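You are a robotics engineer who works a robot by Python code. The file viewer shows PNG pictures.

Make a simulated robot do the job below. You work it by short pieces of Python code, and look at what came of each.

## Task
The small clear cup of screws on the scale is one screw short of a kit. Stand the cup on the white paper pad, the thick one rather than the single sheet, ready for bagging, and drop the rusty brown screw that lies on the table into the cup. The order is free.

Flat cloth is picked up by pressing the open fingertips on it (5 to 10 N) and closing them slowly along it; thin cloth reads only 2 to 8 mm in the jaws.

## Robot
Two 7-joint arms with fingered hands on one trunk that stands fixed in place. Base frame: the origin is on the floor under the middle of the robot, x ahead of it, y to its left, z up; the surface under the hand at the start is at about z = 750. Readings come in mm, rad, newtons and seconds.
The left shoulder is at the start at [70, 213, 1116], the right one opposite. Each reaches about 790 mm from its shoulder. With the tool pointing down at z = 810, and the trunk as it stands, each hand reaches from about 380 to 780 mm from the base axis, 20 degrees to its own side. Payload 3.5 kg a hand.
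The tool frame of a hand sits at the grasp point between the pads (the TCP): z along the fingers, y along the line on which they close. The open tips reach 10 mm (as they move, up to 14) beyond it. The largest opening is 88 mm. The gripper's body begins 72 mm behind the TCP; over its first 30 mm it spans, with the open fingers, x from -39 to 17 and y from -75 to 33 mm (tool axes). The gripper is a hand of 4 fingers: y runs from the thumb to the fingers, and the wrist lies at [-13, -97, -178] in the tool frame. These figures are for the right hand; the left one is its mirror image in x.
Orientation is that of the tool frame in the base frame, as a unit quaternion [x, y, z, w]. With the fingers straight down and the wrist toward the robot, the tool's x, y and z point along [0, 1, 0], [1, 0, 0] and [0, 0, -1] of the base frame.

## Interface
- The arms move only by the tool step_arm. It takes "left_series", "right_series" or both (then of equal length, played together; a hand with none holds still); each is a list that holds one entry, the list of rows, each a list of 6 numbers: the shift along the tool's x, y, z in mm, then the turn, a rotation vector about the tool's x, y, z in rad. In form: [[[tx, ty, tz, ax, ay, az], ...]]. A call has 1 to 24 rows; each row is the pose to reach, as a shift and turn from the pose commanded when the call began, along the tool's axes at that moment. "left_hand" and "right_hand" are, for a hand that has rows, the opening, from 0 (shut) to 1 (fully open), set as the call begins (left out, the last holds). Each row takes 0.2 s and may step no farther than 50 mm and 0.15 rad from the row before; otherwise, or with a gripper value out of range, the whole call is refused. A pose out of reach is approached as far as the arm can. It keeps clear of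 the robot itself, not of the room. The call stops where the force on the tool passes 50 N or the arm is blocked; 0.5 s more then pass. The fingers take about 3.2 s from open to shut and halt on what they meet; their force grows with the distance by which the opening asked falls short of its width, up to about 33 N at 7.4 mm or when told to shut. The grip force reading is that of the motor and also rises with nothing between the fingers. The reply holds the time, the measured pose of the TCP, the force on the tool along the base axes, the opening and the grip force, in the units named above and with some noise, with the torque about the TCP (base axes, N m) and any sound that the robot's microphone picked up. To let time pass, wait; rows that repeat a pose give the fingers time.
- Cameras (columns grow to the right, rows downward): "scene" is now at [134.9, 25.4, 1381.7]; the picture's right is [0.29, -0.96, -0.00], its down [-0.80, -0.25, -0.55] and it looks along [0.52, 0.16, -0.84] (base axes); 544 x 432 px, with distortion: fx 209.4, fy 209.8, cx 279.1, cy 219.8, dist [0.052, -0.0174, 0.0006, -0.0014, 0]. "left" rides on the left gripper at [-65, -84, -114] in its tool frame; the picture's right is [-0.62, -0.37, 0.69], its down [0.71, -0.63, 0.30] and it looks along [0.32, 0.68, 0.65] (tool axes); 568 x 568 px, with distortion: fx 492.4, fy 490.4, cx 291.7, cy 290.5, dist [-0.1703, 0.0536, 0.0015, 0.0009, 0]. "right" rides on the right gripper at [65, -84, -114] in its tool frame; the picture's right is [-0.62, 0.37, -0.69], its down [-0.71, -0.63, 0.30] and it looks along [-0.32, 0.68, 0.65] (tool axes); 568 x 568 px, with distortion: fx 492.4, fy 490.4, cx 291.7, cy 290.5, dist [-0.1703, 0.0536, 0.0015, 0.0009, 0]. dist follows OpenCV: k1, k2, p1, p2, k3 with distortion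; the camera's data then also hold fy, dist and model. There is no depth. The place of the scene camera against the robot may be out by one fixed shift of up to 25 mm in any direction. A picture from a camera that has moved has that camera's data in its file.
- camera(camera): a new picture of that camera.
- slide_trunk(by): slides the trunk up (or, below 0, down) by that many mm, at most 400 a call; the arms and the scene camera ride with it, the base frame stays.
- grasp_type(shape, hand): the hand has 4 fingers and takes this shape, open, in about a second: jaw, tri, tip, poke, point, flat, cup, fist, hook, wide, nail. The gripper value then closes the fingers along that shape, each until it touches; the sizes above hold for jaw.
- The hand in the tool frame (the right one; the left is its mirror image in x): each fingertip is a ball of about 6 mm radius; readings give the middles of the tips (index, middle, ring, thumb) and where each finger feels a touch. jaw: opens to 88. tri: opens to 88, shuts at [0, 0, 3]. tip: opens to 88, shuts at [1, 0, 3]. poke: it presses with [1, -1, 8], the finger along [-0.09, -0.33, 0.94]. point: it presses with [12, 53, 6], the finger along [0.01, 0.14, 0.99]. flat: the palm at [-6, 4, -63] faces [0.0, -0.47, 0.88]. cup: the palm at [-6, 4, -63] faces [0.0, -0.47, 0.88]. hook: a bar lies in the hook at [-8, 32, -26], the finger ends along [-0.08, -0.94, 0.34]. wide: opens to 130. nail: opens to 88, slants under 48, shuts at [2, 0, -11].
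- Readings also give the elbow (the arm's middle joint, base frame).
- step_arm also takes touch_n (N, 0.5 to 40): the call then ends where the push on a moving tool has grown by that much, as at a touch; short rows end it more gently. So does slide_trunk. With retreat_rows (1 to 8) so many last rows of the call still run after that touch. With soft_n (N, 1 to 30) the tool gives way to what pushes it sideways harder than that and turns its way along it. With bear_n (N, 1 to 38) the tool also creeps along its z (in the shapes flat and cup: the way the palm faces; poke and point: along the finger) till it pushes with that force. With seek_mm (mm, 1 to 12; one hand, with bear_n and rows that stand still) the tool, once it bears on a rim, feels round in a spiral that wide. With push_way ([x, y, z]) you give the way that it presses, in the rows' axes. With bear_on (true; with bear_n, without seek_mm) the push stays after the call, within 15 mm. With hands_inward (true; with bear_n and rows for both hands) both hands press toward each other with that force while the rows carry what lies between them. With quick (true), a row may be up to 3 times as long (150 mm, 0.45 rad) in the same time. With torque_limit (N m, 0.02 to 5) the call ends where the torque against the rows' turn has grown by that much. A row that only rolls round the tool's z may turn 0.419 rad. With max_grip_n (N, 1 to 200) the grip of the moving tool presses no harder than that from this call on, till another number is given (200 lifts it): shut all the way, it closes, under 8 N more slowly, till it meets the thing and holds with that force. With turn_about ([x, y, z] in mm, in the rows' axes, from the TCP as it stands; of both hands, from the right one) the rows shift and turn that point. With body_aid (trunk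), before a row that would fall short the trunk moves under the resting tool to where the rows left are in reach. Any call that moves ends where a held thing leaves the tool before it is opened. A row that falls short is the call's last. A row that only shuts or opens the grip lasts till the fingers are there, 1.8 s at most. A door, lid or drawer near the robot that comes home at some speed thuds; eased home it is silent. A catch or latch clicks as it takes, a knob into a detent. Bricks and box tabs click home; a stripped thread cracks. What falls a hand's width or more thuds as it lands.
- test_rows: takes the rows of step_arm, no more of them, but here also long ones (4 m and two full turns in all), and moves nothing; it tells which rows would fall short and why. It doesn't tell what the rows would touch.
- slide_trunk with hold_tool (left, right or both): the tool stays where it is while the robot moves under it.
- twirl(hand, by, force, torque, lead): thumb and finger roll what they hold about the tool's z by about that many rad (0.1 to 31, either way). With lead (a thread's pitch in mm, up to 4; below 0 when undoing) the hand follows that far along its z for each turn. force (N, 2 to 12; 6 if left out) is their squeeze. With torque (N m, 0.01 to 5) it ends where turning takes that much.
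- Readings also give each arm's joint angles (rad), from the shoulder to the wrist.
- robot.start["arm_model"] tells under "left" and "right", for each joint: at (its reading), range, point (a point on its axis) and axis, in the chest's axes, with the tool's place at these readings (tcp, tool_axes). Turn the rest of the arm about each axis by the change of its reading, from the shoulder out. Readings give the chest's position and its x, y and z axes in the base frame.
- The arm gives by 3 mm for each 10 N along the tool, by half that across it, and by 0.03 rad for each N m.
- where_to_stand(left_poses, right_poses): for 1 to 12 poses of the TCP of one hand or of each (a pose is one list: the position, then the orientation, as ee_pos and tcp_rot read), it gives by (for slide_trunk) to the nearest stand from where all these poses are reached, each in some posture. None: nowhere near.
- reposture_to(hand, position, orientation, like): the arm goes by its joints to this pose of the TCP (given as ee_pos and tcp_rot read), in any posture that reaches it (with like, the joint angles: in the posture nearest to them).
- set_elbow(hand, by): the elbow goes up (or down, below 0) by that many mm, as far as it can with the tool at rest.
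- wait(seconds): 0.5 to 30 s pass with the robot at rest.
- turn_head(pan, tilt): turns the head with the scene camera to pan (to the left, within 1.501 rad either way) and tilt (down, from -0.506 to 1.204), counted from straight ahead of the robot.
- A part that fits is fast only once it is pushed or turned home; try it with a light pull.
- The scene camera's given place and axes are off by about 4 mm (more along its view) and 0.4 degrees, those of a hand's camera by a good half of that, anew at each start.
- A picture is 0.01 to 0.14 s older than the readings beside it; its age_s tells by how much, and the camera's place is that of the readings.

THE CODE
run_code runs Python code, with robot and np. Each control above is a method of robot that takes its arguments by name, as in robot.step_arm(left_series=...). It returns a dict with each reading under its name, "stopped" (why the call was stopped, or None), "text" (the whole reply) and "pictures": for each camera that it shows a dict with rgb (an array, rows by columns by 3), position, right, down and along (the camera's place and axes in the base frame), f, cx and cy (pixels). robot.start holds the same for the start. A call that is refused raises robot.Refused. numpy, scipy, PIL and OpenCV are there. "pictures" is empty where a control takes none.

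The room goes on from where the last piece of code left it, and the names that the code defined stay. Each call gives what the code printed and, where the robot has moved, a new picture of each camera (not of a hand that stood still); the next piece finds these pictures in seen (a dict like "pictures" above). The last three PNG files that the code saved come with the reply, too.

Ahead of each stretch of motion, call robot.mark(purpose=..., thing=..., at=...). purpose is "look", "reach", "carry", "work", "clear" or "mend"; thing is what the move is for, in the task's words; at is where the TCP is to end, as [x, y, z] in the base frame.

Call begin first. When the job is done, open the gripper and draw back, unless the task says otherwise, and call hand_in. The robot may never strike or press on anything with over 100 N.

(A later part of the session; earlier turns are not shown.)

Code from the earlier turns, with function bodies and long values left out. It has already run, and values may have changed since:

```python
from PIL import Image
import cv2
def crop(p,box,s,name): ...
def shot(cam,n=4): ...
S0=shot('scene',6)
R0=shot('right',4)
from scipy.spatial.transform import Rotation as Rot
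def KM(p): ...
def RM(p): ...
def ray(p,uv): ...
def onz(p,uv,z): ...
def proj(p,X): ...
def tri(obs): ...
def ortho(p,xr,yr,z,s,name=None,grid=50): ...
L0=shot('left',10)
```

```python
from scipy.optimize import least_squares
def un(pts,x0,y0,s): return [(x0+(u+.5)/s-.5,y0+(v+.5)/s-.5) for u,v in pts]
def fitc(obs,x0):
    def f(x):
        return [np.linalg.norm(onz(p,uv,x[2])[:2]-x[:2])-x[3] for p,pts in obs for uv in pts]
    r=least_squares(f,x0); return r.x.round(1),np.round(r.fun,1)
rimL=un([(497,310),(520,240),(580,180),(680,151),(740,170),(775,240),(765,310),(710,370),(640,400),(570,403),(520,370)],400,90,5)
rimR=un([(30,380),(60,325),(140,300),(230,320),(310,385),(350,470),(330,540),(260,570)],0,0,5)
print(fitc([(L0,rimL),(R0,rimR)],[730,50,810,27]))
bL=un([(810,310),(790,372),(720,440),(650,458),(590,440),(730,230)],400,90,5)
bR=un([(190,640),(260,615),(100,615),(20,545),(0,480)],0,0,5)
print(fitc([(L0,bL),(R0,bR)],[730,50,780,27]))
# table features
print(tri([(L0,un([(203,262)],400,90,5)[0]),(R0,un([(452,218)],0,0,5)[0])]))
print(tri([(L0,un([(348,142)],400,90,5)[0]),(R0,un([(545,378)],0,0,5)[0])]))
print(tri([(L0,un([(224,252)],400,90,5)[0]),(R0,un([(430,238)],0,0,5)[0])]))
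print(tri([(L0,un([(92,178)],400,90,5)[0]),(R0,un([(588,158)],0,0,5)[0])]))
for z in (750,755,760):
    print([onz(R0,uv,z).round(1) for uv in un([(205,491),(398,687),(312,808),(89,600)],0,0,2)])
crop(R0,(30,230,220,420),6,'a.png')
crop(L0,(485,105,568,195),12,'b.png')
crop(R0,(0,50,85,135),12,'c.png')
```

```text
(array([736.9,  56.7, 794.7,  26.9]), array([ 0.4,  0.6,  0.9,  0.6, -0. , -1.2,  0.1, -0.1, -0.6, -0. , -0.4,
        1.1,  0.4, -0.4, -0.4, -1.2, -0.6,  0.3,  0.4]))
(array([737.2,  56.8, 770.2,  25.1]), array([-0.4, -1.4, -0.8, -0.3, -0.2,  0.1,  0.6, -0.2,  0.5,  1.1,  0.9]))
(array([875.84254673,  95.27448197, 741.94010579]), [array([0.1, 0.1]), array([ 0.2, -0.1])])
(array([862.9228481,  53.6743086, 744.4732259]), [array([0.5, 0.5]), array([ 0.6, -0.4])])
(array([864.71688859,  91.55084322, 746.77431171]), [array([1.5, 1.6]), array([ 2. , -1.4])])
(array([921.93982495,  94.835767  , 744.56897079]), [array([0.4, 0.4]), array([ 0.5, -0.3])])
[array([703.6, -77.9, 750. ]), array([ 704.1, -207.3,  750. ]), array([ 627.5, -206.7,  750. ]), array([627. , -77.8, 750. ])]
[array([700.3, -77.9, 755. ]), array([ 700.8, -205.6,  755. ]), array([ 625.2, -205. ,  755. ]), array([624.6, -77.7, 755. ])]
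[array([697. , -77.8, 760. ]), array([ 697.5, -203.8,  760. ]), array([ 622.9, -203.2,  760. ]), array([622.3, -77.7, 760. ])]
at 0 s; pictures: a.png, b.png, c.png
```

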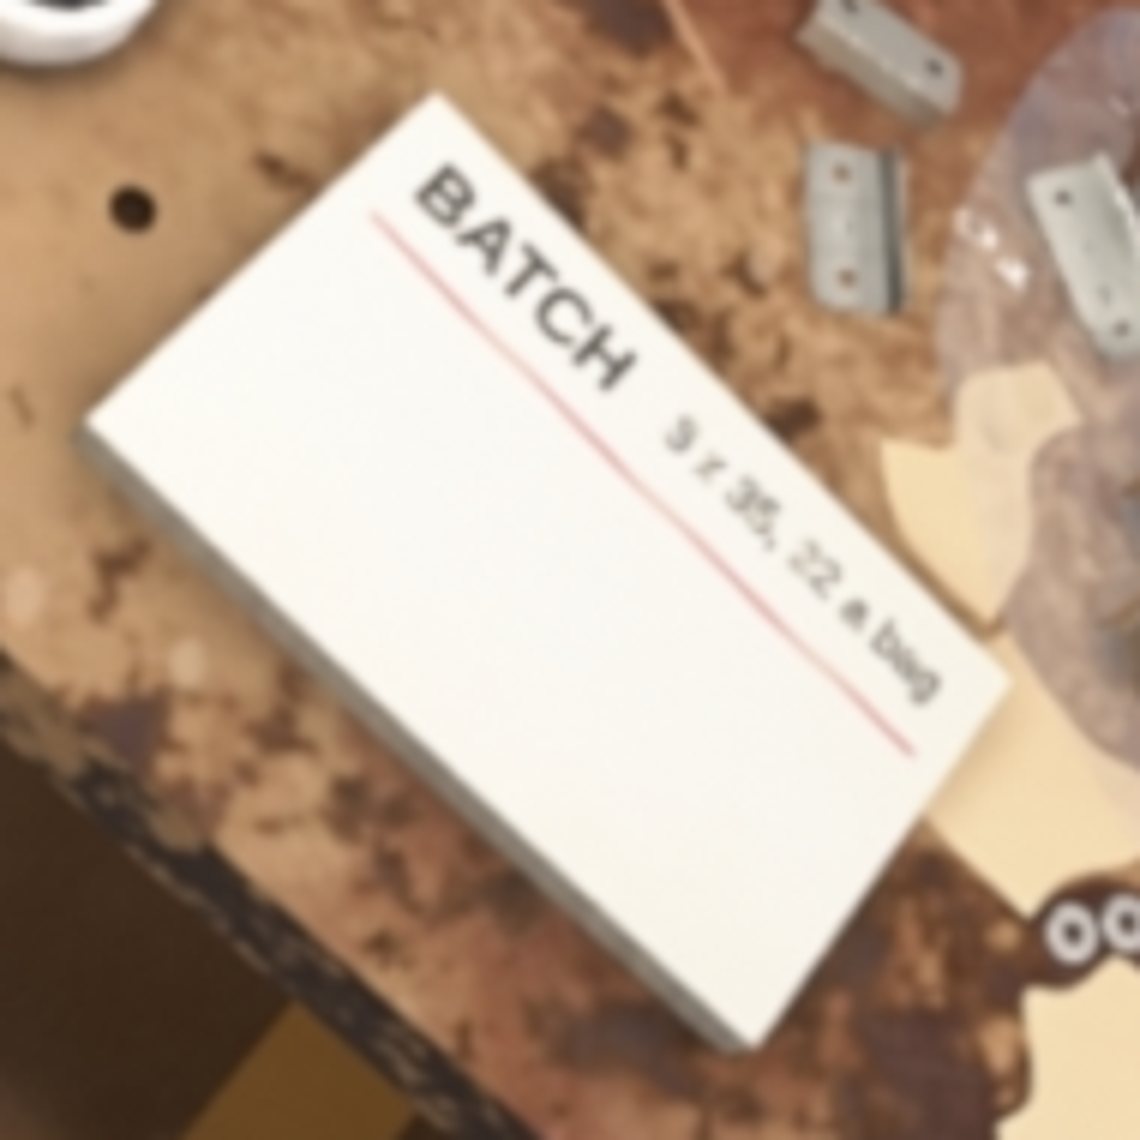

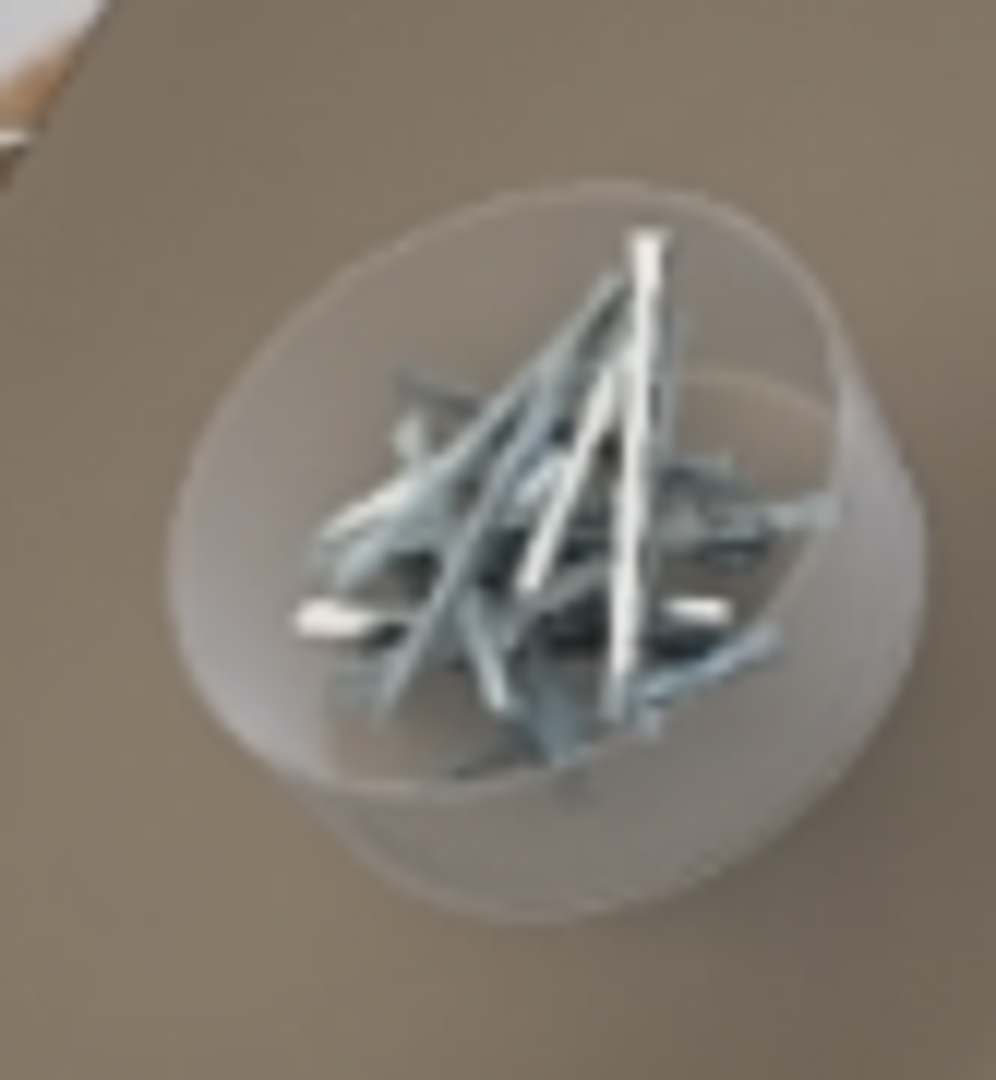

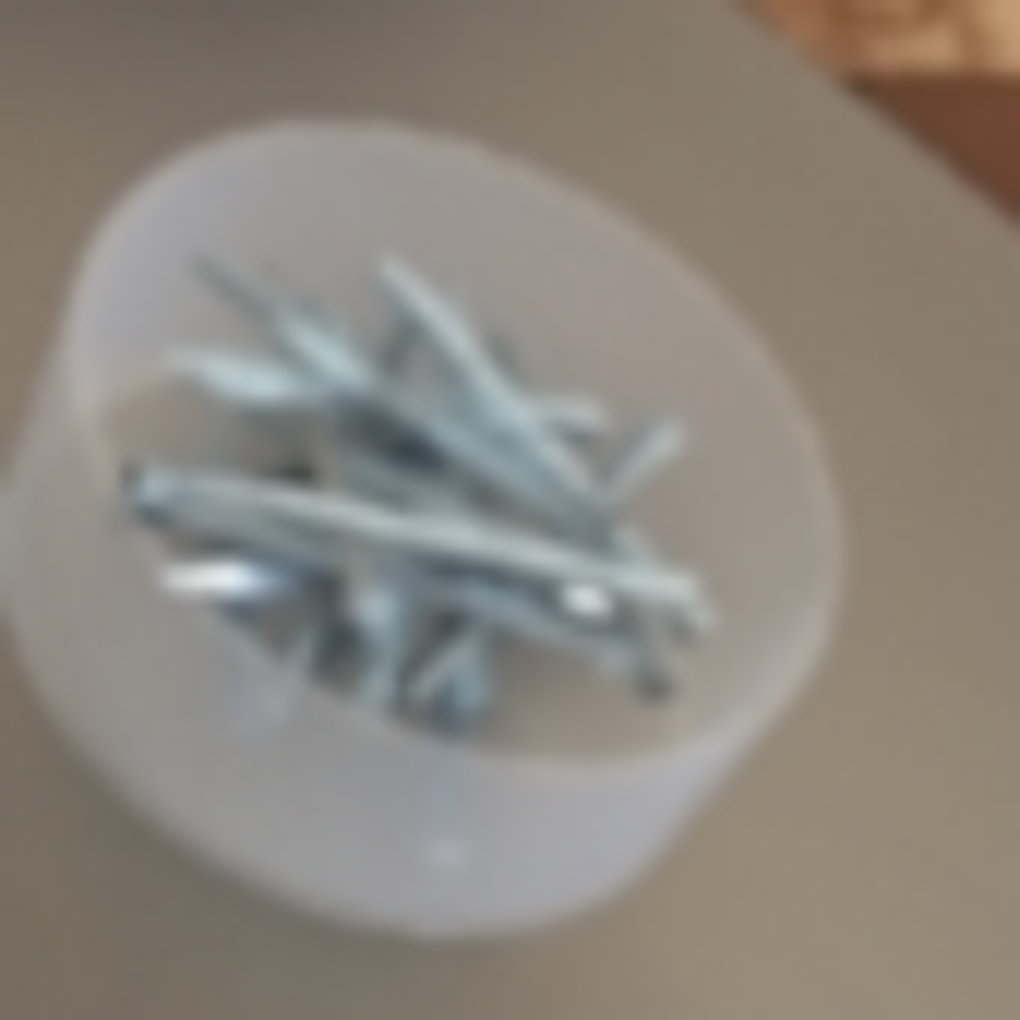

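```python
Rdown=np.array([[0,1,0],[1,0,0],[0,0,-1.]]).T
def Ryaw(deg): return Rot.from_euler('z',deg,degrees=True).as_matrix()@Rdown
def Q(R): return Rot.from_matrix(R).as_quat().tolist()
last=robot.start
def pose(h,r=None):
    r=r or last
    return np.array(r[h+'_ee_pos'],float),Rot.from_quat(r[h+'_tcp_rot']).as_matrix()
def rows_to(h,pts,R1=None,step=35,n=None,start=None,ease=True):
    p0,R0_=start or pose(h)
    pts=np.array(pts,float).reshape(-1,3)
    if R1 is None:R1=R0_
    rv=Rot.from_matrix(R0_.T@R1).as_rotvec()
    C=np.vstack([p0,pts])
    t=np.linspace(0,1,400)
    from math import comb
    m=len(C)-1
    B=sum(comb(m,i)*((1-t)**(m-i)*t**i)[:,None]*C[i] for i in range(m+1))
    s=np.r_[0,np.cumsum(np.linalg.norm(np.diff(B,axis=0),axis=1))]
    k=1.5 if ease else 1
    if n is None: n=int(min(24,max(2,np.ceil(k*s[-1]/step),np.ceil(k*np.linalg.norm(rv)/0.12))))
    rows=[]
    for i in range(1,n+1):
        u=i/n
        if ease:u=u*u*(3-2*u)
        p=np.array([np.interp(u*s[-1],s,B[:,j]) for j in range(3)]) if s[-1]>1e-6 else p0
        rows.append([float(x) for x in np.r_[R0_.T@(p-p0),rv*u]])
    return rows
def show(r,h):
    print('stopped',r['stopped'],'t',r.get('time_s'))
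    for k in r:
        if k.startswith(h+'_') or 'sound' in k: print('  ',k,r[k])
def go(h,pts,R1=None,hand=None,step=35,n=None,ease=True,start=None,**kw):
    global last
    rows=rows_to(h,pts,R1,step,n,start,ease)
    a={h+'_series':[rows]}
    if hand is not None:a[h+'_hand']=hand
    last=robot.step_arm(**a,**kw); show(last,h); return last
print(robot.where_to_stand(left_poses=[[611,223,745]+Q(Ryaw(-9)),[737,57,810]+Q(Ryaw(-15))],right_poses=[[737,57,785]+Q(Ryaw(15)),[662,-141,770]+Q(Ryaw(10))])['text'])
print(robot.test_rows(left_series=[rows_to('left',[611,223,745],Ryaw(-9))])['text'])
print(robot.test_rows(left_series=[rows_to('left',[737,57,800],Ryaw(-15))])['text'])
for y in (0,15,25):
    print(robot.test_rows(right_series=[rows_to('right',[737,62,785],Ryaw(y))])['text'])
```

```text
by: None
every row is in reach
left fingertips at the last pose, as now bent (base frame): [[657.0, 209.0, 744.0], [660.0, 223.0, 743.0], [663.0, 237.0, 746.0], [560.0, 230.0, 745.0]]
left hand would fall short: row 16, 17 (row 16: the arm is stretched; short by 9.0 mm and 0.0 rad; the last pose is in reach with the trunk moved by -100.0 mm; with body_aid the robot looks for a place from which the rows are in reach)
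left fingertips at the last pose, as now bent (base frame): [[782.0, 38.0, 799.0], [786.0, 52.0, 798.0], [790.0, 65.0, 801.0], [687.0, 69.0, 800.0]]
right hand would fall short: row 13, 14, 15, 16, 17 (row 13: joint 2 at its end (1 is at the shoulder); short by 24.0 mm and 0.0 rad; no clear posture reaches the last pose from here; with body_aid the robot looks for a place from which the rows are in reach)
right fingertips at the last pose, as now bent (base frame): [[784.0, 69.0, 784.0], [785.0, 55.0, 783.0], [785.0, 41.0, 786.0], [685.0, 64.0, 785.0]]
right hand would fall short: row 13, 14, 15, 16, 17 (row 13: joint 2 at its end (1 is at the shoulder); short by 7.0 mm and 0.0 rad; no clear posture reaches the last pose from here; with body_aid the robot looks for a place from which the rows are in reach)
right fingertips at the last pose, as now bent (base frame): [[781.0, 82.0, 784.0], [786.0, 69.0, 783.0], [789.0, 55.0, 786.0], [687.0, 51.0, 785.0]]
right hand would fall short: row 13, 14, 15, 16, 17 (row 13: the arm is stretched; short by 7.0 mm and 0.0 rad; no clear posture reaches the last pose from here; with body_aid the robot looks for a place from which the rows are in reach)
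right fingertips at the last pose, as now bent (base frame): [[777.0, 90.0, 784.0], [784.0, 77.0, 783.0], [790.0, 65.0, 786.0], [690.0, 43.0, 785.0]]
at 0 s; pictures: scene
```

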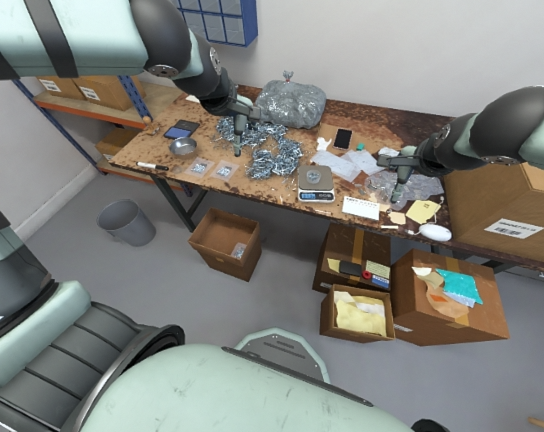

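```python
def Rt(yaw,tilt=0): # tilt>0: fingers lean forward
    return Ryaw(yaw)@Rot.from_rotvec([-np.radians(tilt),0,0]).as_matrix()
print(Rt(0,10).round(2))
def w(**k): return robot.where_to_stand(**k)['text']
for y in (-5,-15,-25,-35):
    print('L',y,[w(left_poses=[p+Q(Ryaw(y))]) for p in ([737,55,785],[737,57,830],[662,-141,770],[662,-125,800])])
for y in (10,20,25,30,40):
    print('R',y,[w(right_poses=[p+Q(Rt(y,t))]) for p in ([737,60,785],[662,-141,770]) for t in (0,5,10)])
```

```text
[[ 0.    0.98  0.17]
 [ 1.    0.    0.  ]
 [ 0.    0.17 -0.98]]
L -5 ['by: None', 'by: None', 'by: None', 'by: None']
L -15 ['by: None', 'by: None', 'by: None', 'by: None']
L -25 ['by: None', 'by: None', 'by: None', 'by: None']
L -35 ['by: None', 'by: None', 'by: None', 'by: None']
R 10 ['by: None', 'by: None', 'by: None', 'by: -100.0', 'by: -200.0', 'by: -200.0']
R 20 ['by: None', 'by: None', 'by: None', 'by: -100.0', 'by: -200.0', 'by: -200.0']
R 25 ['by: None', 'by: None', 'by: None', 'by: -100.0', 'by: -200.0', 'by: -200.0']
R 30 ['by: None', 'by: None', 'by: None', 'by: -100.0', 'by: -200.0', 'by: -200.0']
R 40 ['by: None', 'by: None', 'by: None', 'by: -100.0', 'by: -200.0', 'by: -200.0']
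at 0 s; pictures: scene
```

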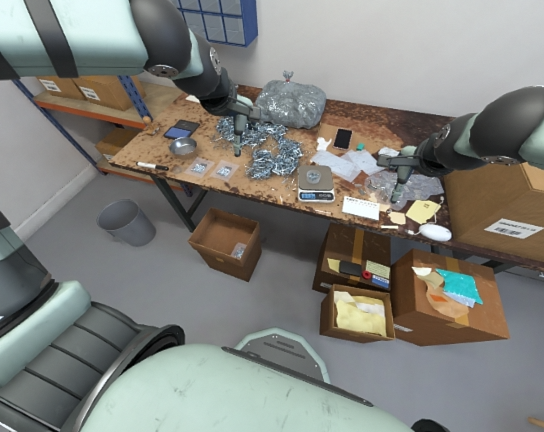

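```python
AM=robot.start['arm_model']
def fk(h,q,dz=0,r=None):
    r=r or robot.start
    m=AM[h];R=np.eye(3);t=np.zeros(3);pts=[]
    for i in range(7):
        p=np.array(m['point'][i]);a=np.array(m['axis'][i]);a=a/np.linalg.norm(a)
        pts.append(R@p+t)
        Ri=Rot.from_rotvec(a*(q[i]-m['at'][i])).as_matrix()
        t=t+R@(p-Ri@p);R=R@Ri
    C=np.array(r['chest axes']).T;c=np.array(r['chest position'])+[0,0,dz]
    return C@(R@np.array(m['tcp'])+t)+c, C@R@np.array(m['tool_axes']).T,[C@p+c for p in pts]
def ik(h,p,R,dz=0,q0=None):
    m=AM[h];lo,hi=np.array(m['range']).T;q0=np.array(m['at']) if q0 is None else q0
    def f(q):
        a,b,_=fk(h,q,dz);return np.r_[a-p,300*Rot.from_matrix(b@R.T).as_rotvec(),1.0*(q-q0)]
    s=least_squares(f,np.clip(q0,lo+.04,hi-.04),bounds=(lo+.03,hi-.03));return s.x.round(2),np.linalg.norm(s.fun[:6]).round(1),fk(h,s.x,dz)[2][3].round()
def tst(h,p,R,dz=0):
    return robot.test_rows(**{h+'_series':[rows_to(h,np.array(p)-[0,0,dz],R)]})['text'].split('\n')[0][:170]
for dz in (-60,-120,-180):
    for h,p,ys in (('left',[737,55,785],(-15,-25)),('left',[662,-141,770],(-25,-40)),('left',[611,223,735],(-9,)),('right',[737,60,785],(20,30)),('right',[662,-141,770],(20,))):
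        for y in ys:
            print(dz,h,p,y,ik(h,p,Ryaw(y),dz),tst(h,p,Ryaw(y),dz))
```

```text
-60 left [737, 55, 785] -15 (array([ 1.51, -0.2 ,  0.04,  0.2 ,  0.01, -0.66, -0.09]), np.float64(4.4), array([ 356.,  153., 1010.])) left hand would fall short: row 16 (row 16: the arm is stretched; short by 4.0 mm and 0.0 rad; the last pose is in reach with the trunk moved by -50.0 mm; with body_aid t
-60 left [737, 55, 785] -25 (array([ 1.51, -0.16,  0.21,  0.2 ,  0.  , -0.68, -0.36]), np.float64(8.5), array([ 358.,  161., 1010.])) left hand would fall short: row 15, 16 (row 15: the arm is stretched; short by 6.0 mm and 0.0 rad; the last pose is in reach with the trunk moved by -100.0 mm; with body_
-60 left [662, -141, 770] -25 (array([ 1.57, -0.37,  0.99,  0.47,  0.66, -0.13, -0.88]), np.float64(26.7), array([ 336.,   83., 1039.])) left hand would fall short: row 17, 18, 19, 20 (row 17: joint 2 at its end (1 is at the shoulder); short by 11.0 mm and 0.017 rad; no clear posture reaches the last pose 
-60 left [662, -141, 770] -40 (array([ 1.59, -0.37,  0.68,  0.46,  0.37, -0.42, -0.81]), np.float64(22.4), array([ 338.,   89., 1038.])) left hand would fall short: row 18, 19, 20 (row 18: joint 2 at its end (1 is at the shoulder); short by 15.0 mm and 0.017 rad; no clear posture reaches the last pose from
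-60 left [611, 223, 735] -9 (array([ 1.94,  0.44,  0.44,  1.49,  0.23,  0.12, -0.62]), np.float64(0.0), array([ 333.,  326., 1129.])) every row is in reach
-60 right [737, 60, 785] 20 (array([ 1.5 , -0.37, -0.05,  0.19, -0.01, -0.62,  0.04]), np.float64(34.5), array([ 342., -107., 1008.])) right hand would fall short: row 12, 13, 14, 15 (row 12: joint 2 at its end (1 is at the shoulder); short by 9.0 mm and 0.017 rad; no clear posture reaches the last pose 
-60 right [737, 60, 785] 30 (array([ 1.51, -0.33,  0.12,  0.2 ,  0.  , -0.62, -0.24]), np.float64(37.3), array([ 345., -113., 1009.])) right hand would fall short: row 12, 13, 14, 15 (row 12: the arm is stretched; short by 11.0 mm and 0.017 rad; no clear posture reaches the last pose from here; with body
-60 right [662, -141, 770] 20 (array([ 1.91,  0.2 ,  0.45,  1.2 ,  0.18, -0.14, -0.61]), np.float64(0.0), array([ 354., -260., 1127.])) every row is in reach
-120 left [737, 55, 785] -15 (array([ 1.67, -0.2 ,  0.18,  0.31,  0.13, -0.71, -0.22]), np.float64(0.2), array([359., 150., 997.])) every row is in reach
-120 left [737, 55, 785] -25 (array([ 1.61, -0.16,  0.21,  0.2 ,  0.01, -0.79, -0.34]), np.float64(3.0), array([361., 160., 980.])) every row is in reach
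-120 left [662, -141, 770] -25 (array([ 1.72, -0.37,  0.92,  0.54,  0.69, -0.25, -0.77]), np.float64(23.0), array([ 336.,   84., 1019.])) left hand would fall short: row 16, 17, 18, 19 (row 16: joint 2 at its end (1 is at the shoulder); short by 7.0 mm and 0.0 rad; no clear posture reaches the last pose fro
-120 left [662, -141, 770] -40 (array([ 1.73, -0.37,  0.67,  0.51,  0.38, -0.5 , -0.75]), np.float64(17.3), array([ 338.,   89., 1015.])) left hand would fall short: row 17, 18, 19 (row 17: joint 2 at its end (1 is at the shoulder); short by 8.0 mm and 0.017 rad; no clear posture reaches the last pose from 
-120 left [611, 223, 735] -9 (array([ 2.1 ,  0.46,  0.46,  1.56,  0.32,  0.05, -0.6 ]), np.float64(0.0), array([ 316.,  333., 1109.])) every row is in reach
-120 right [737, 60, 785] 20 (array([ 1.61, -0.37, -0.02,  0.19, -0.02, -0.72,  0.05]), np.float64(28.7), array([ 346., -106.,  977.])) right hand would fall short: row 12, 13, 14 (row 12: the arm is stretched; short by 18.0 mm and 0.017 rad; no clear posture reaches the last pose from here; with body_aid
-120 right [737, 60, 785] 30 (array([ 1.61, -0.34,  0.15,  0.2 ,  0.  , -0.73, -0.23]), np.float64(31.5), array([ 348., -112.,  978.])) right hand would fall short: row 12, 13, 14 (row 12: the arm is stretched; short by 20.0 mm and 0.035 rad; no clear posture reaches the last pose from here; with body_aid
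-120 right [662, -141, 770] 20 (array([ 2.04,  0.22,  0.47,  1.26,  0.24, -0.21, -0.6 ]), np.float64(0.0), array([ 340., -265., 1105.])) every row is in reach
-180 left [737, 55, 785] -15 (array([ 1.78, -0.19,  0.19,  0.33,  0.13, -0.8 , -0.21]), np.float64(0.2), array([358., 151., 969.])) every row is in reach
-180 left [737, 55, 785] -25 (array([ 1.72, -0.16,  0.21,  0.2 ,  0.01, -0.89, -0.32]), np.float64(2.7), array([361., 160., 950.])) every row is in reach
-180 left [662, -141, 770] -25 (array([ 1.87, -0.37,  0.85,  0.59,  0.67, -0.38, -0.65]), np.float64(23.3), array([330.,  85., 997.])) left hand would fall short: row 15, 16, 17, 18 (row 15: the arm would meet the robot's body; short by 8.0 mm and 0.0 rad; no clear posture reaches the last pose from here
-180 left [662, -141, 770] -40 (array([ 1.86, -0.37,  0.64,  0.54,  0.36, -0.61, -0.65]), np.float64(16.3), array([334.,  90., 990.])) left hand would fall short: row 16, 17, 18 (row 16: joint 2 at its end (1 is at the shoulder); short by 6.0 mm and 0.017 rad; no clear posture reaches the last pose from 
-180 left [611, 223, 735] -9 (array([ 2.24,  0.47,  0.47,  1.59,  0.4 , -0.05, -0.59]), np.float64(0.0), array([ 296.,  336., 1082.])) every row is in reach
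-180 right [737, 60, 785] 20 (array([ 1.72, -0.37,  0.03,  0.2 , -0.01, -0.82,  0.04]), np.float64(28.0), array([ 346., -105.,  947.])) right hand would fall short: row 11, 12, 13 (row 11: the arm is stretched; short by 16.0 mm and 0.017 rad; no clear posture reaches the last pose from here; it does with 
-180 right [737, 60, 785] 30 (array([ 1.71, -0.33,  0.17,  0.2 ,  0.  , -0.82, -0.21]), np.float64(30.9), array([ 348., -112.,  946.])) right hand would fall short: row 11, 12, 13 (row 11: the arm is stretched; short by 18.0 mm and 0.035 rad; no clear posture reaches the last pose from here; with body_aid
-180 right [662, -141, 770] 20 (array([ 2.16,  0.23,  0.49,  1.27,  0.3 , -0.31, -0.6 ]), np.float64(0.0), array([ 325., -266., 1077.])) every row is in reach
at 0 s; pictures: scene
```

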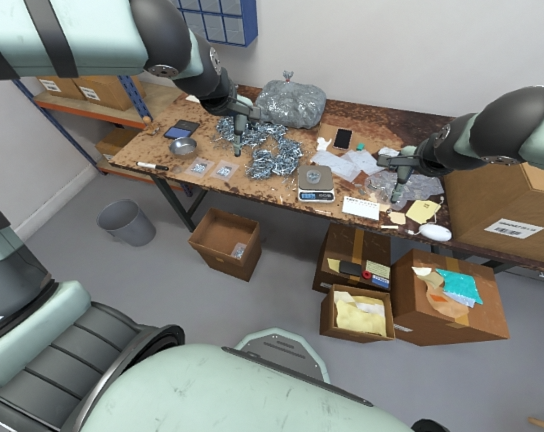

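```python
def Rt(yaw,tilt=0,roll=0): # tilt>0: fingers lean forward ; roll>0: fingers lean to the left
    return Ryaw(yaw)@Rot.from_rotvec([-np.radians(tilt),0,0]).as_matrix()@Rot.from_rotvec([0,np.radians(roll),0]).as_matrix()
print(Rt(0,0,10)[:,2])
dz=-130
for tilt,roll in ((0,-8),(0,-12),(3,-8),(3,-12),(5,-5)):
    print('--',tilt,roll)
    for p,ys in (([737,55,785],(5,-5)),([662,-138,770],(-15,-25,-35))):
        for y in ys:
            R=Rt(y,tilt,roll);a=ik('left',p,R,dz)
            print(p,y,a[0],a[1],tst('left',p,R,dz)[:110])
for tilt,roll in ((6,15),(10,10),(8,20)):
    for y in (0,10):
        R=Rt(y,tilt,roll);a=ik('right',[737,60,785],R,dz)
        print('R',tilt,roll,y,a[0],a[1],tst('right',[737,60,785],R,dz)[:110])
```

```text
[ 0.          0.17364818 -0.98480775]
-- 0 -8
[737, 55, 785] 5 [ 1.76 -0.2   0.29  0.47  0.35 -0.59  0.  ] 0.1 every row is in reach
[737, 55, 785] -5 [ 1.74 -0.15  0.34  0.44  0.26 -0.62 -0.16] 0.1 every row is in reach
[662, -138, 770] -15 [ 1.75 -0.37  0.86  0.54  0.65 -0.3  -0.49] 15.1 left hand would fall short: row 16, 17, 18 (row 16: joint 2 at its end (1 is at the shoulder); short by 4.0 mm
[662, -138, 770] -25 [ 1.75 -0.37  0.69  0.52  0.44 -0.47 -0.48] 11.3 left hand would fall short: row 17, 18 (row 17: joint 2 at its end (1 is at the shoulder); short by 9.0 mm and
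[662, -138, 770] -35 [ 1.72 -0.37  0.53  0.44  0.21 -0.63 -0.45] 10.8 left hand would fall short: row 17, 18 (row 17: joint 2 at its end (1 is at the shoulder); short by 7.0 mm and
-- 0 -12
[737, 55, 785] 5 [ 1.78 -0.14  0.42  0.53  0.38 -0.52 -0.06] 0.1 every row is in reach
[737, 55, 785] -5 [ 1.75 -0.11  0.43  0.46  0.25 -0.6  -0.19] 0.1 every row is in reach
[662, -138, 770] -15 [ 1.74 -0.37  0.76  0.53  0.54 -0.39 -0.37] 8.5 left hand would fall short: row 17, 18 (row 17: joint 2 at its end (1 is at the shoulder); short by 5.0 mm and
[662, -138, 770] -25 [ 1.73 -0.37  0.59  0.48  0.31 -0.55 -0.35] 6.6 left hand would fall short: row 18 (row 18: joint 2 at its end (1 is at the shoulder); short by 4.0 mm and 0.0
[662, -138, 770] -35 [ 1.67 -0.37  0.44  0.36  0.06 -0.71 -0.31] 9.0 left hand would fall short: row 17, 18 (row 17: joint 2 at its end (1 is at the shoulder); short by 7.0 mm and
-- 3 -8
[737, 55, 785] 5 [ 1.81 -0.16  0.43  0.59  0.44 -0.42 -0.11] 0.0 every row is in reach
[737, 55, 785] -5 [ 1.8  -0.1   0.48  0.59  0.34 -0.46 -0.27] 0.0 every row is in reach
[662, -138, 770] -15 [ 1.72 -0.37  0.93  0.52  0.68 -0.22 -0.57] 7.5 left hand would fall short: row 17, 18 (row 17: joint 2 at its end (1 is at the shoulder); short by 5.0 mm and
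[662, -138, 770] -25 [ 1.73 -0.37  0.72  0.51  0.45 -0.42 -0.52] 3.3 every row is in reach
[662, -138, 770] -35 [ 1.7  -0.37  0.55  0.43  0.21 -0.59 -0.48] 2.7 every row is in reach
-- 3 -12
[737, 55, 785] 5 [ 1.82 -0.1   0.53  0.65  0.43 -0.37 -0.13] 0.0 every row is in reach
[737, 55, 785] -5 [ 1.79 -0.05  0.54  0.61  0.31 -0.44 -0.28] 0.0 every row is in reach
[662, -138, 770] -15 [ 1.73 -0.37  0.81  0.52  0.56 -0.32 -0.42] 1.2 every row is in reach
[662, -138, 770] -25 [ 1.74 -0.37  0.55  0.53  0.24 -0.49 -0.29] 0.1 every row is in reach
[662, -138, 770] -35 [ 1.65 -0.37  0.46  0.34  0.06 -0.67 -0.34] 1.3 every row is in reach
-- 5 -5
[737, 55, 785] 5 [ 1.82 -0.19  0.42  0.62  0.48 -0.37 -0.12] 0.0 every row is in reach
[737, 55, 785] -5 [ 1.83 -0.11  0.48  0.65  0.38 -0.37 -0.29] 0.0 every row is in reach
[662, -138, 770] -15 [ 1.67 -0.37  1.16  0.47  0.8  -0.02 -0.8 ] 7.1 left hand would fall short: row 17, 18 (row 17: joint 2 at its end (1 is at the shoulder); short by 13.0 mm an
[662, -138, 770] -25 [ 1.73 -0.37  0.82  0.52  0.54 -0.31 -0.63] 1.5 every row is in reach
[662, -138, 770] -35 [ 1.75 -0.37  0.53  0.53  0.2  -0.49 -0.46] 0.1 every row is in reach
R 6 15 0 [ 1.64 -0.37  0.1   0.27  0.12 -0.56  0.31] 4.3 every row is in reach
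R 6 15 10 [ 1.6  -0.32  0.16  0.2   0.   -0.61  0.16] 7.1 right hand would fall short: row 13, 14 (row 13: the arm is stretched; short by 4.0 mm and 0.0 rad; no clear p
R 10 10 0 [ 1.69 -0.37  0.43  0.39  0.44 -0.35 -0.08] 7.1 every row is in reach
R 10 10 10 [ 1.63 -0.36  0.15  0.27  0.1  -0.51  0.09] 0.3 every row is in reach
R 8 20 0 [ 1.68 -0.3   0.42  0.41  0.25 -0.39  0.06] 0.1 every row is in reach
R 8 20 10 [ 1.58 -0.28  0.3   0.21  0.01 -0.56  0.06] 1.9 every row is in reach
at 0 s; pictures: scene
```

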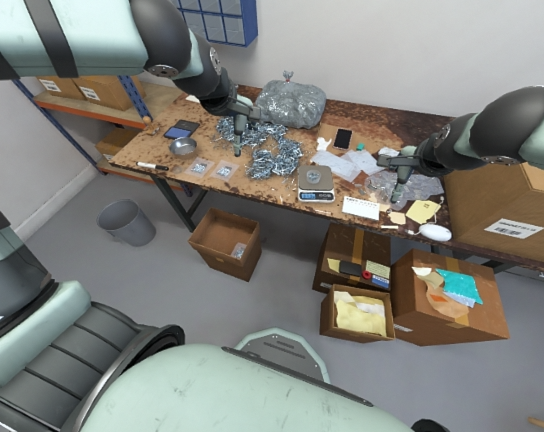

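```python
robot.mark(purpose='reach',thing='the rusty brown screw',at=[612,224,800])
last=robot.slide_trunk(by=-130); print(last['text'])
last=robot.grasp_type(shape='nail',hand='left')
n=12
lr=rows_to('left',[[600,222,900],[612,224,800]],Ryaw(-9),n=n)
rr=rows_to('right',[480,-310,930],Ryaw(0),n=n)
print(robot.test_rows(left_series=[lr],right_series=[rr])['text'])
last=robot.step_arm(left_series=[lr],right_series=[rr],left_hand=14/88)
print(last['text'])
L1=shot('left',5)
crop(L1,(0,0,568,568),2,'a.png')
ortho(L1,(580,680),(150,300),747,8,'b.png',grid=10)
```

```text
time_s: 2.1
left_ee_pos: [520.3, 211.7, 942.3]
left_tcp_rot: [0.707, 0.707, 0.0, 0.0]
left_force: [0.5, 0.5, 0.1]
left_moment: [0.03, 0.02, 0.01]
left_grip_width: 87.6
left_grip_force: 0.0
left_shape: jaw
left_fingertips: [[-5.3, 48.9, 1.7], [9.3, 49.9, 3.0], [23.2, 49.8, -0.3], [-0.6, -49.5, 1.2]]
left_joint angles: [2.772, 0.51, 0.555, 1.925, 0.752, -0.229, -0.311]
left_elbow: [188.0, 343.0, 1223.1]
right_ee_pos: [530.9, -137.8, 896.1]
right_tcp_rot: [0.708, 0.707, 0.0, 0.0]
right_force: [0.4, 0.4, 0.6]
right_moment: [0.0, 0.02, -0.01]
right_grip_width: 87.8
right_grip_force: 0.1
right_shape: jaw
right_fingertips: [[5.4, 48.7, 1.8], [-9.0, 49.5, 2.9], [-23.0, 49.3, 0.5], [-0.2, -50.0, 0.5]]
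right_joint angles: [2.625, 0.309, 0.623, 1.927, 0.691, -0.117, -0.091]
right_elbow: [232.2, -285.8, 1224.8]
trunk travel left (down, up): [-549.0, 291.0]
chest position: [2.9, 1.1, 985.3]
chest axes: [[1.0, 0.0, -0.0026], [0.0, 1.0, -0.0003], [0.0026, 0.0003, 1.0]]
head pan, tilt: [0.298, 0.991]
every row is in reach
left fingertips at the last pose, as now bent (base frame): [[660.0, 217.0, 798.0], [611.0, 232.0, 836.0], [610.0, 246.0, 841.0], [563.0, 232.0, 799.0]]
right fingertips at the last pose, as now bent (base frame): [[528.0, -306.0, 929.0], [529.0, -320.0, 928.0], [529.0, -334.0, 931.0], [429.0, -312.0, 930.0]]
time_s: 6.6
left_ee_pos: [612.5, 224.6, 803.3]
left_tcp_rot: [0.761, 0.649, 0.001, -0.002]
left_force: [0.0, 0.2, 0.6]
left_moment: [0.01, 0.01, 0.0]
left_grip_width: 15.7
left_grip_force: 0.0
left_shape: nail
left_fingertips: [[-1.9, 13.0, -11.5], [8.3, -4.2, -40.2], [20.9, -5.0, -46.7], [-2.3, -14.2, -12.0]]
left_joint angles: [2.295, 0.473, 0.469, 1.607, 0.424, -0.084, -0.581]
left_elbow: [287.3, 335.6, 1143.8]
right_ee_pos: [479.0, -311.5, 931.3]
right_tcp_rot: [0.708, 0.707, -0.001, -0.001]
right_force: [0.0, -0.4, -0.8]
right_moment: [-0.01, -0.04, -0.01]
right_grip_width: 87.8
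right_grip_force: 0.0
right_shape: jaw
right_fingertips: [[5.4, 48.7, 1.8], [-9.0, 49.5, 2.9], [-23.0, 49.3, 0.5], [-0.2, -50.0, 0.5]]
right_joint angles: [2.969, 0.826, 0.38, 2.032, 0.852, -0.197, -0.59]
right_elbow: [131.9, -421.5, 1183.3]
left joints allow a turn about the tool's z of: [1.745, -1.571]
right joints allow a turn about the tool's z of: [2.443, -3.84]
trunk travel left (down, up): [-549.0, 291.0]
chest position: [3.1, 0.3, 983.9]
chest axes: [[1.0, 0.0, -0.0028], [0.0, 1.0, 0.0004], [0.0028, -0.0004, 1.0]]
head pan, tilt: [0.298, 0.991]
at 7 s; pictures: scene, right, left, a.png, b.png
```

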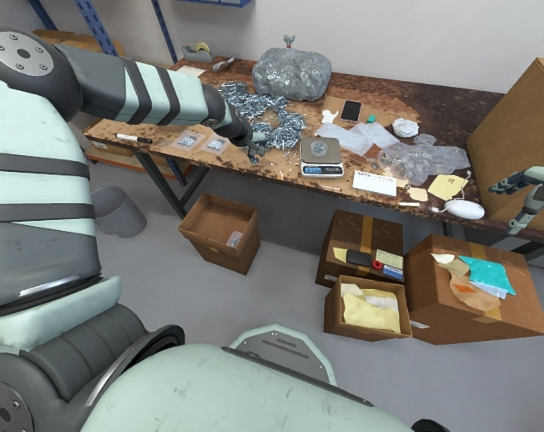

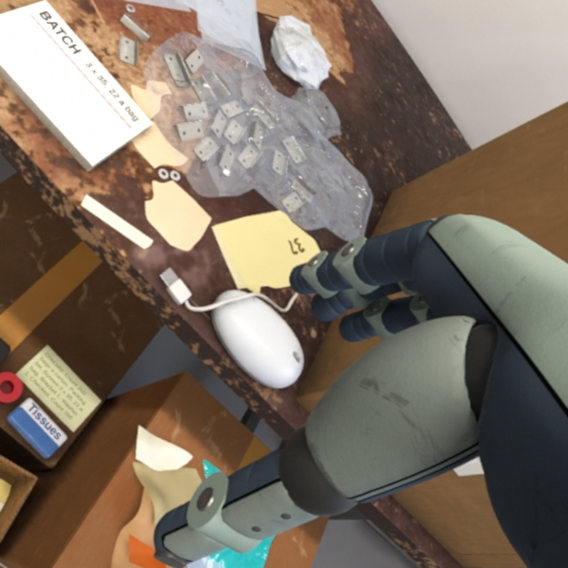

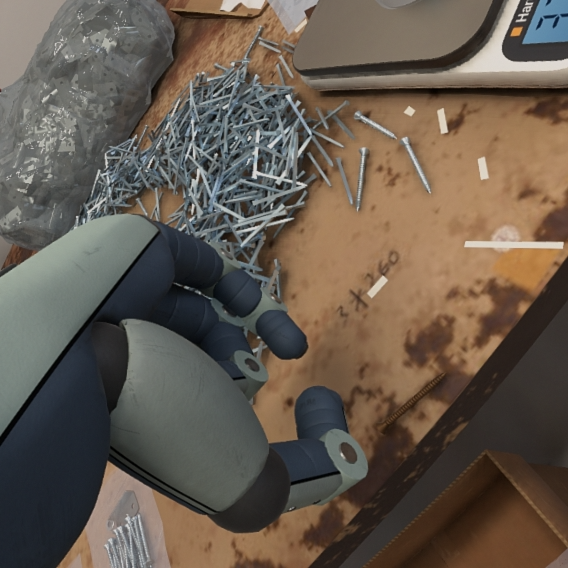

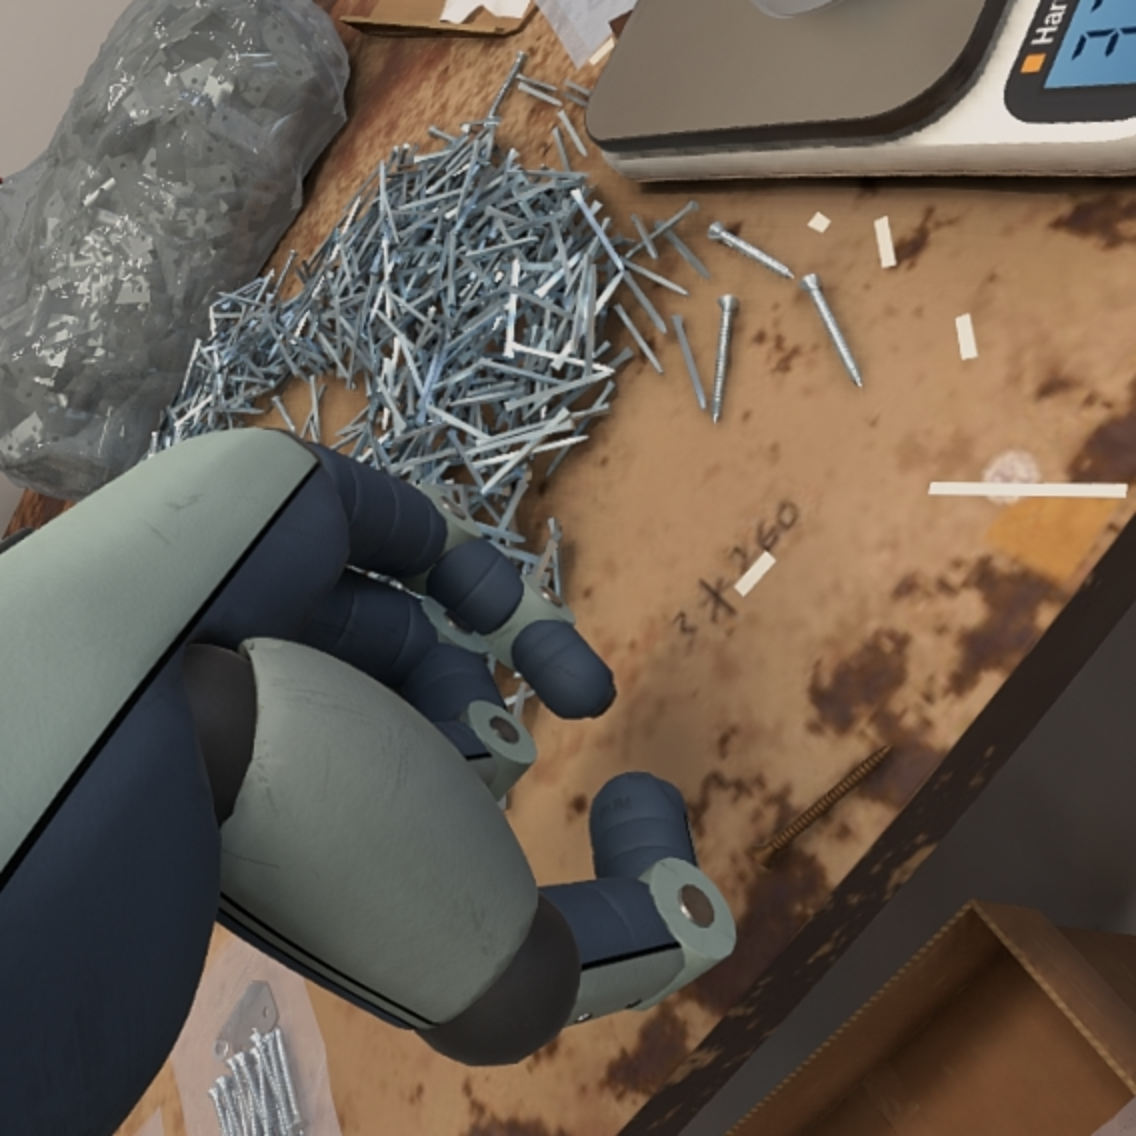

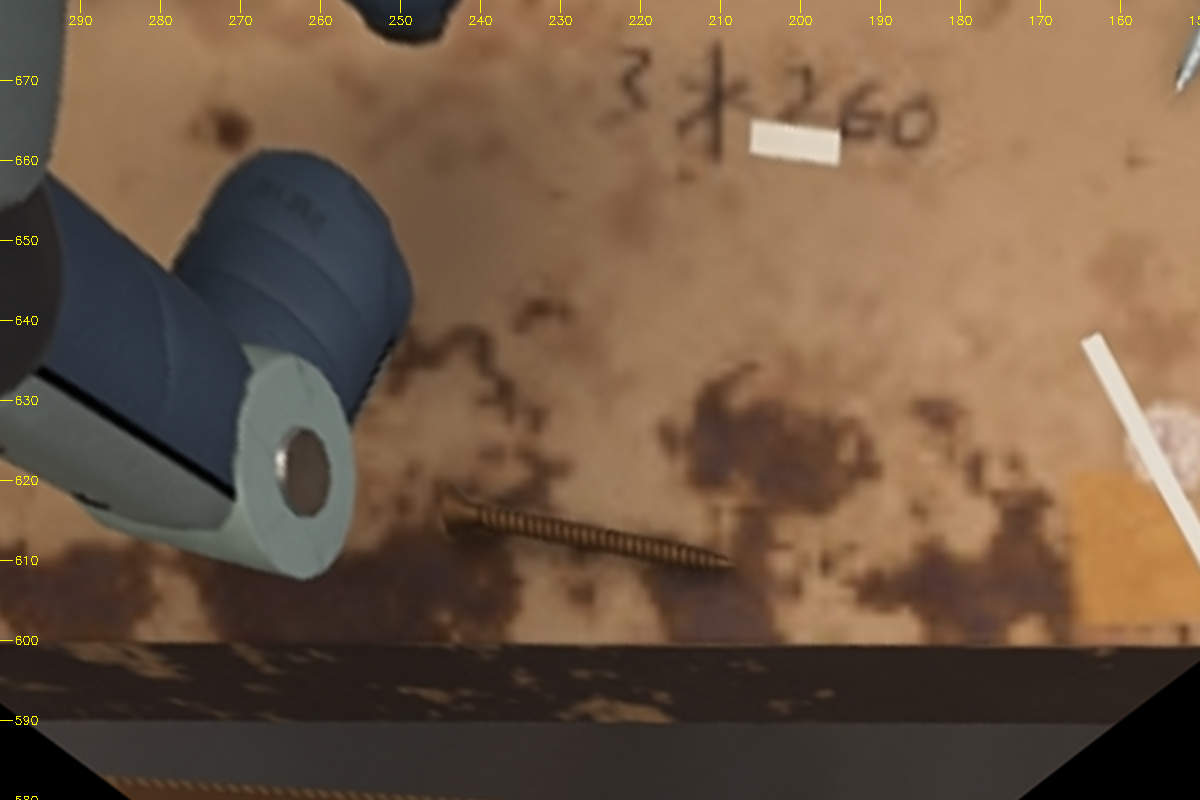

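```python
def overlay_tips(p,r,h,box,s,name,rad=6,extra=None):
    im=np.array(Image.fromarray(p['rgb']).crop(box).resize((int((box[2]-box[0])*s),int((box[3]-box[1])*s)),Image.BICUBIC))
    im=np.clip(255*(im/255.)**.7,0,255).astype(np.uint8)
    P0,R=pose(h,r)
    def dr(X,c):
        for uv in proj(p,X):
            cv2.circle(im,(int((uv[0]-box[0]+.5)*s),int((uv[1]-box[1]+.5)*s)),1,c,-1)
    for t in r[h+'_fingertips']:
        X=P0+R@np.array(t);d=X-p['position'];d/=np.linalg.norm(d)
        a=np.cross(d,[0,0,1]);a/=np.linalg.norm(a);b=np.cross(d,a)
        dr([X+rad*(a*np.cos(u)+b*np.sin(u)) for u in np.linspace(0,6.28,50)]+[X],(255,255,0))
    if extra is not None: dr(extra,(0,255,0))
    Image.fromarray(im).save(name)
r1=robot.camera(camera='left'); print(r1.keys())
r1=last
overlay_tips(L1,r1,'left',(220,280,460,460),5,'a.png')
overlay_tips(L0,robot.start,'left',(160,220,460,568),3.5,'b.png')
def shift(a,b):
    a=cv2.cvtColor(a,cv2.COLOR_RGB2GRAY).astype(np.float32);b=cv2.cvtColor(b,cv2.COLOR_RGB2GRAY).astype(np.float32)
    m=40;res=cv2.matchTemplate(b,a[m:-m,m:-m],cv2.TM_CCOEFF_NORMED);_,v,_,l=cv2.minMaxLoc(res);return -(l[1]-m),-(l[0]-m),round(v,2)
for z in (738,741,744,747,750,753):
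    print(z,np.array(shift(ortho(L0,(595,680),(150,245),z,5,grid=0),ortho(L1,(595,680),(150,245),z,5,grid=0)))/[5,5,1],np.array(shift(ortho(L0,(650,730),(105,180),z,5,grid=0),ortho(L1,(650,730),(105,180),z,5,grid=0)))/[5,5,1]))
print(L1['position'])
R1=shot('right',4)
for z in (741,744,747,750,753,756,759):
    print(z,np.array(shift(ortho(R0,(595,700),(-300,-215),z,5,grid=0),ortho(R1,(595,700),(-300,-215),z,5,grid=0)))/[5,5,1],np.array(shift(ortho(R0,(660,712),(-200,-90),z,5,grid=0),ortho(R1,(660,712),(-200,-90),z,5,grid=0)))/[5,5,1]))
```

```text
Traceback (most recent call last):
  File "code11", line 23
    print(z,np.array(shift(ortho(L0,(595,680),(150,245),z,5,grid=0),ortho(L1,(595,680),(150,245),z,5,grid=0)))/[5,5,1],np.array(shift(ortho(L0,(650,730),(105,180),z,5,grid=0),ortho(L1,(650,730),(105,180),z,5,grid=0)))/[5,5,1]))
                                                                                                                                                                                                                                  ^
SyntaxError: unmatched ')'
at 7 s; pictures: none, as the robot has not moved
```

```python
def overlay_tips(p,r,h,box,s,name,rad=6,extra=None):
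    im=np.array(Image.fromarray(p['rgb']).crop(box).resize((int((box[2]-box[0])*s),int((box[3]-box[1])*s)),Image.BICUBIC))
    im=np.clip(255*(im/255.)**.7,0,255).astype(np.uint8)
    P0,R=pose(h,r)
    def dr(X,c):
        for uv in proj(p,X):
            cv2.circle(im,(int((uv[0]-box[0]+.5)*s),int((uv[1]-box[1]+.5)*s)),1,c,-1)
    for t in r[h+'_fingertips']:
        X=P0+R@np.array(t);d=X-p['position'];d/=np.linalg.norm(d)
        a=np.cross(d,[0,0,1]);a/=np.linalg.norm(a);b=np.cross(d,a)
        dr([X+rad*(a*np.cos(u)+b*np.sin(u)) for u in np.linspace(0,6.28,50)]+[X],(255,255,0))
    if extra is not None: dr(extra,(0,255,0))
    Image.fromarray(im).save(name)
r1=last
overlay_tips(L1,r1,'left',(220,280,460,460),5,'a.png')
overlay_tips(L0,robot.start,'left',(160,220,460,568),3.5,'b.png')
def shift(p,q,xr,yr,z):
    a,b=[cv2.cvtColor(ortho(k,xr,yr,z,5,grid=0),cv2.COLOR_RGB2GRAY).astype(np.float32) for k in (p,q)]
    m=40;res=cv2.matchTemplate(b,a[m:-m,m:-m],cv2.TM_CCOEFF_NORMED);_,v,_,l=cv2.minMaxLoc(res);return -(l[1]-m)/5,-(l[0]-m)/5,round(v,2)
for z in (738,741,744,747,750,753):
    print(z,shift(L0,L1,(595,680),(150,245),z),shift(L0,L1,(650,730),(105,180),z))
print(L1['position'])
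R1=shot('right',4)
for z in (741,744,747,750,753,756,759):
    print(z,shift(R0,R1,(595,700),(-300,-215),z),shift(R0,R1,(660,712),(-200,-90),z))
```

```text
738 (2.4, 1.8, 0.84) (5.0, -0.6, 0.8)
741 (2.0, 1.8, 0.86) (3.8, 0.0, 0.81)
744 (1.4, 1.8, 0.88) (2.6, 0.6, 0.83)
747 (0.6, 1.8, 0.89) (1.4, 1.2, 0.86)
750 (0.0, 1.6, 0.89) (0.2, 1.8, 0.88)
753 (-0.8, 1.6, 0.88) (-1.2, 2.4, 0.89)
[519.  175.6 917.5]
741 (3.0, 3.6, 1.0) (7.0, 8.0, 0.75)
744 (2.0, 2.4, 1.0) (6.0, 7.6, 0.97)
747 (1.0, 1.0, 1.0) (4.8, 5.8, 0.97)
750 (0.0, -0.4, 1.0) (3.6, 4.2, 0.97)
753 (-1.0, -1.6, 1.0) (2.4, 2.4, 0.96)
756 (-2.0, -3.0, 0.99) (1.2, 0.8, 0.95)
759 (-3.0, -4.2, 0.99) (0.0, -1.0, 0.95)
at 7 s; pictures: a.png, b.png
```

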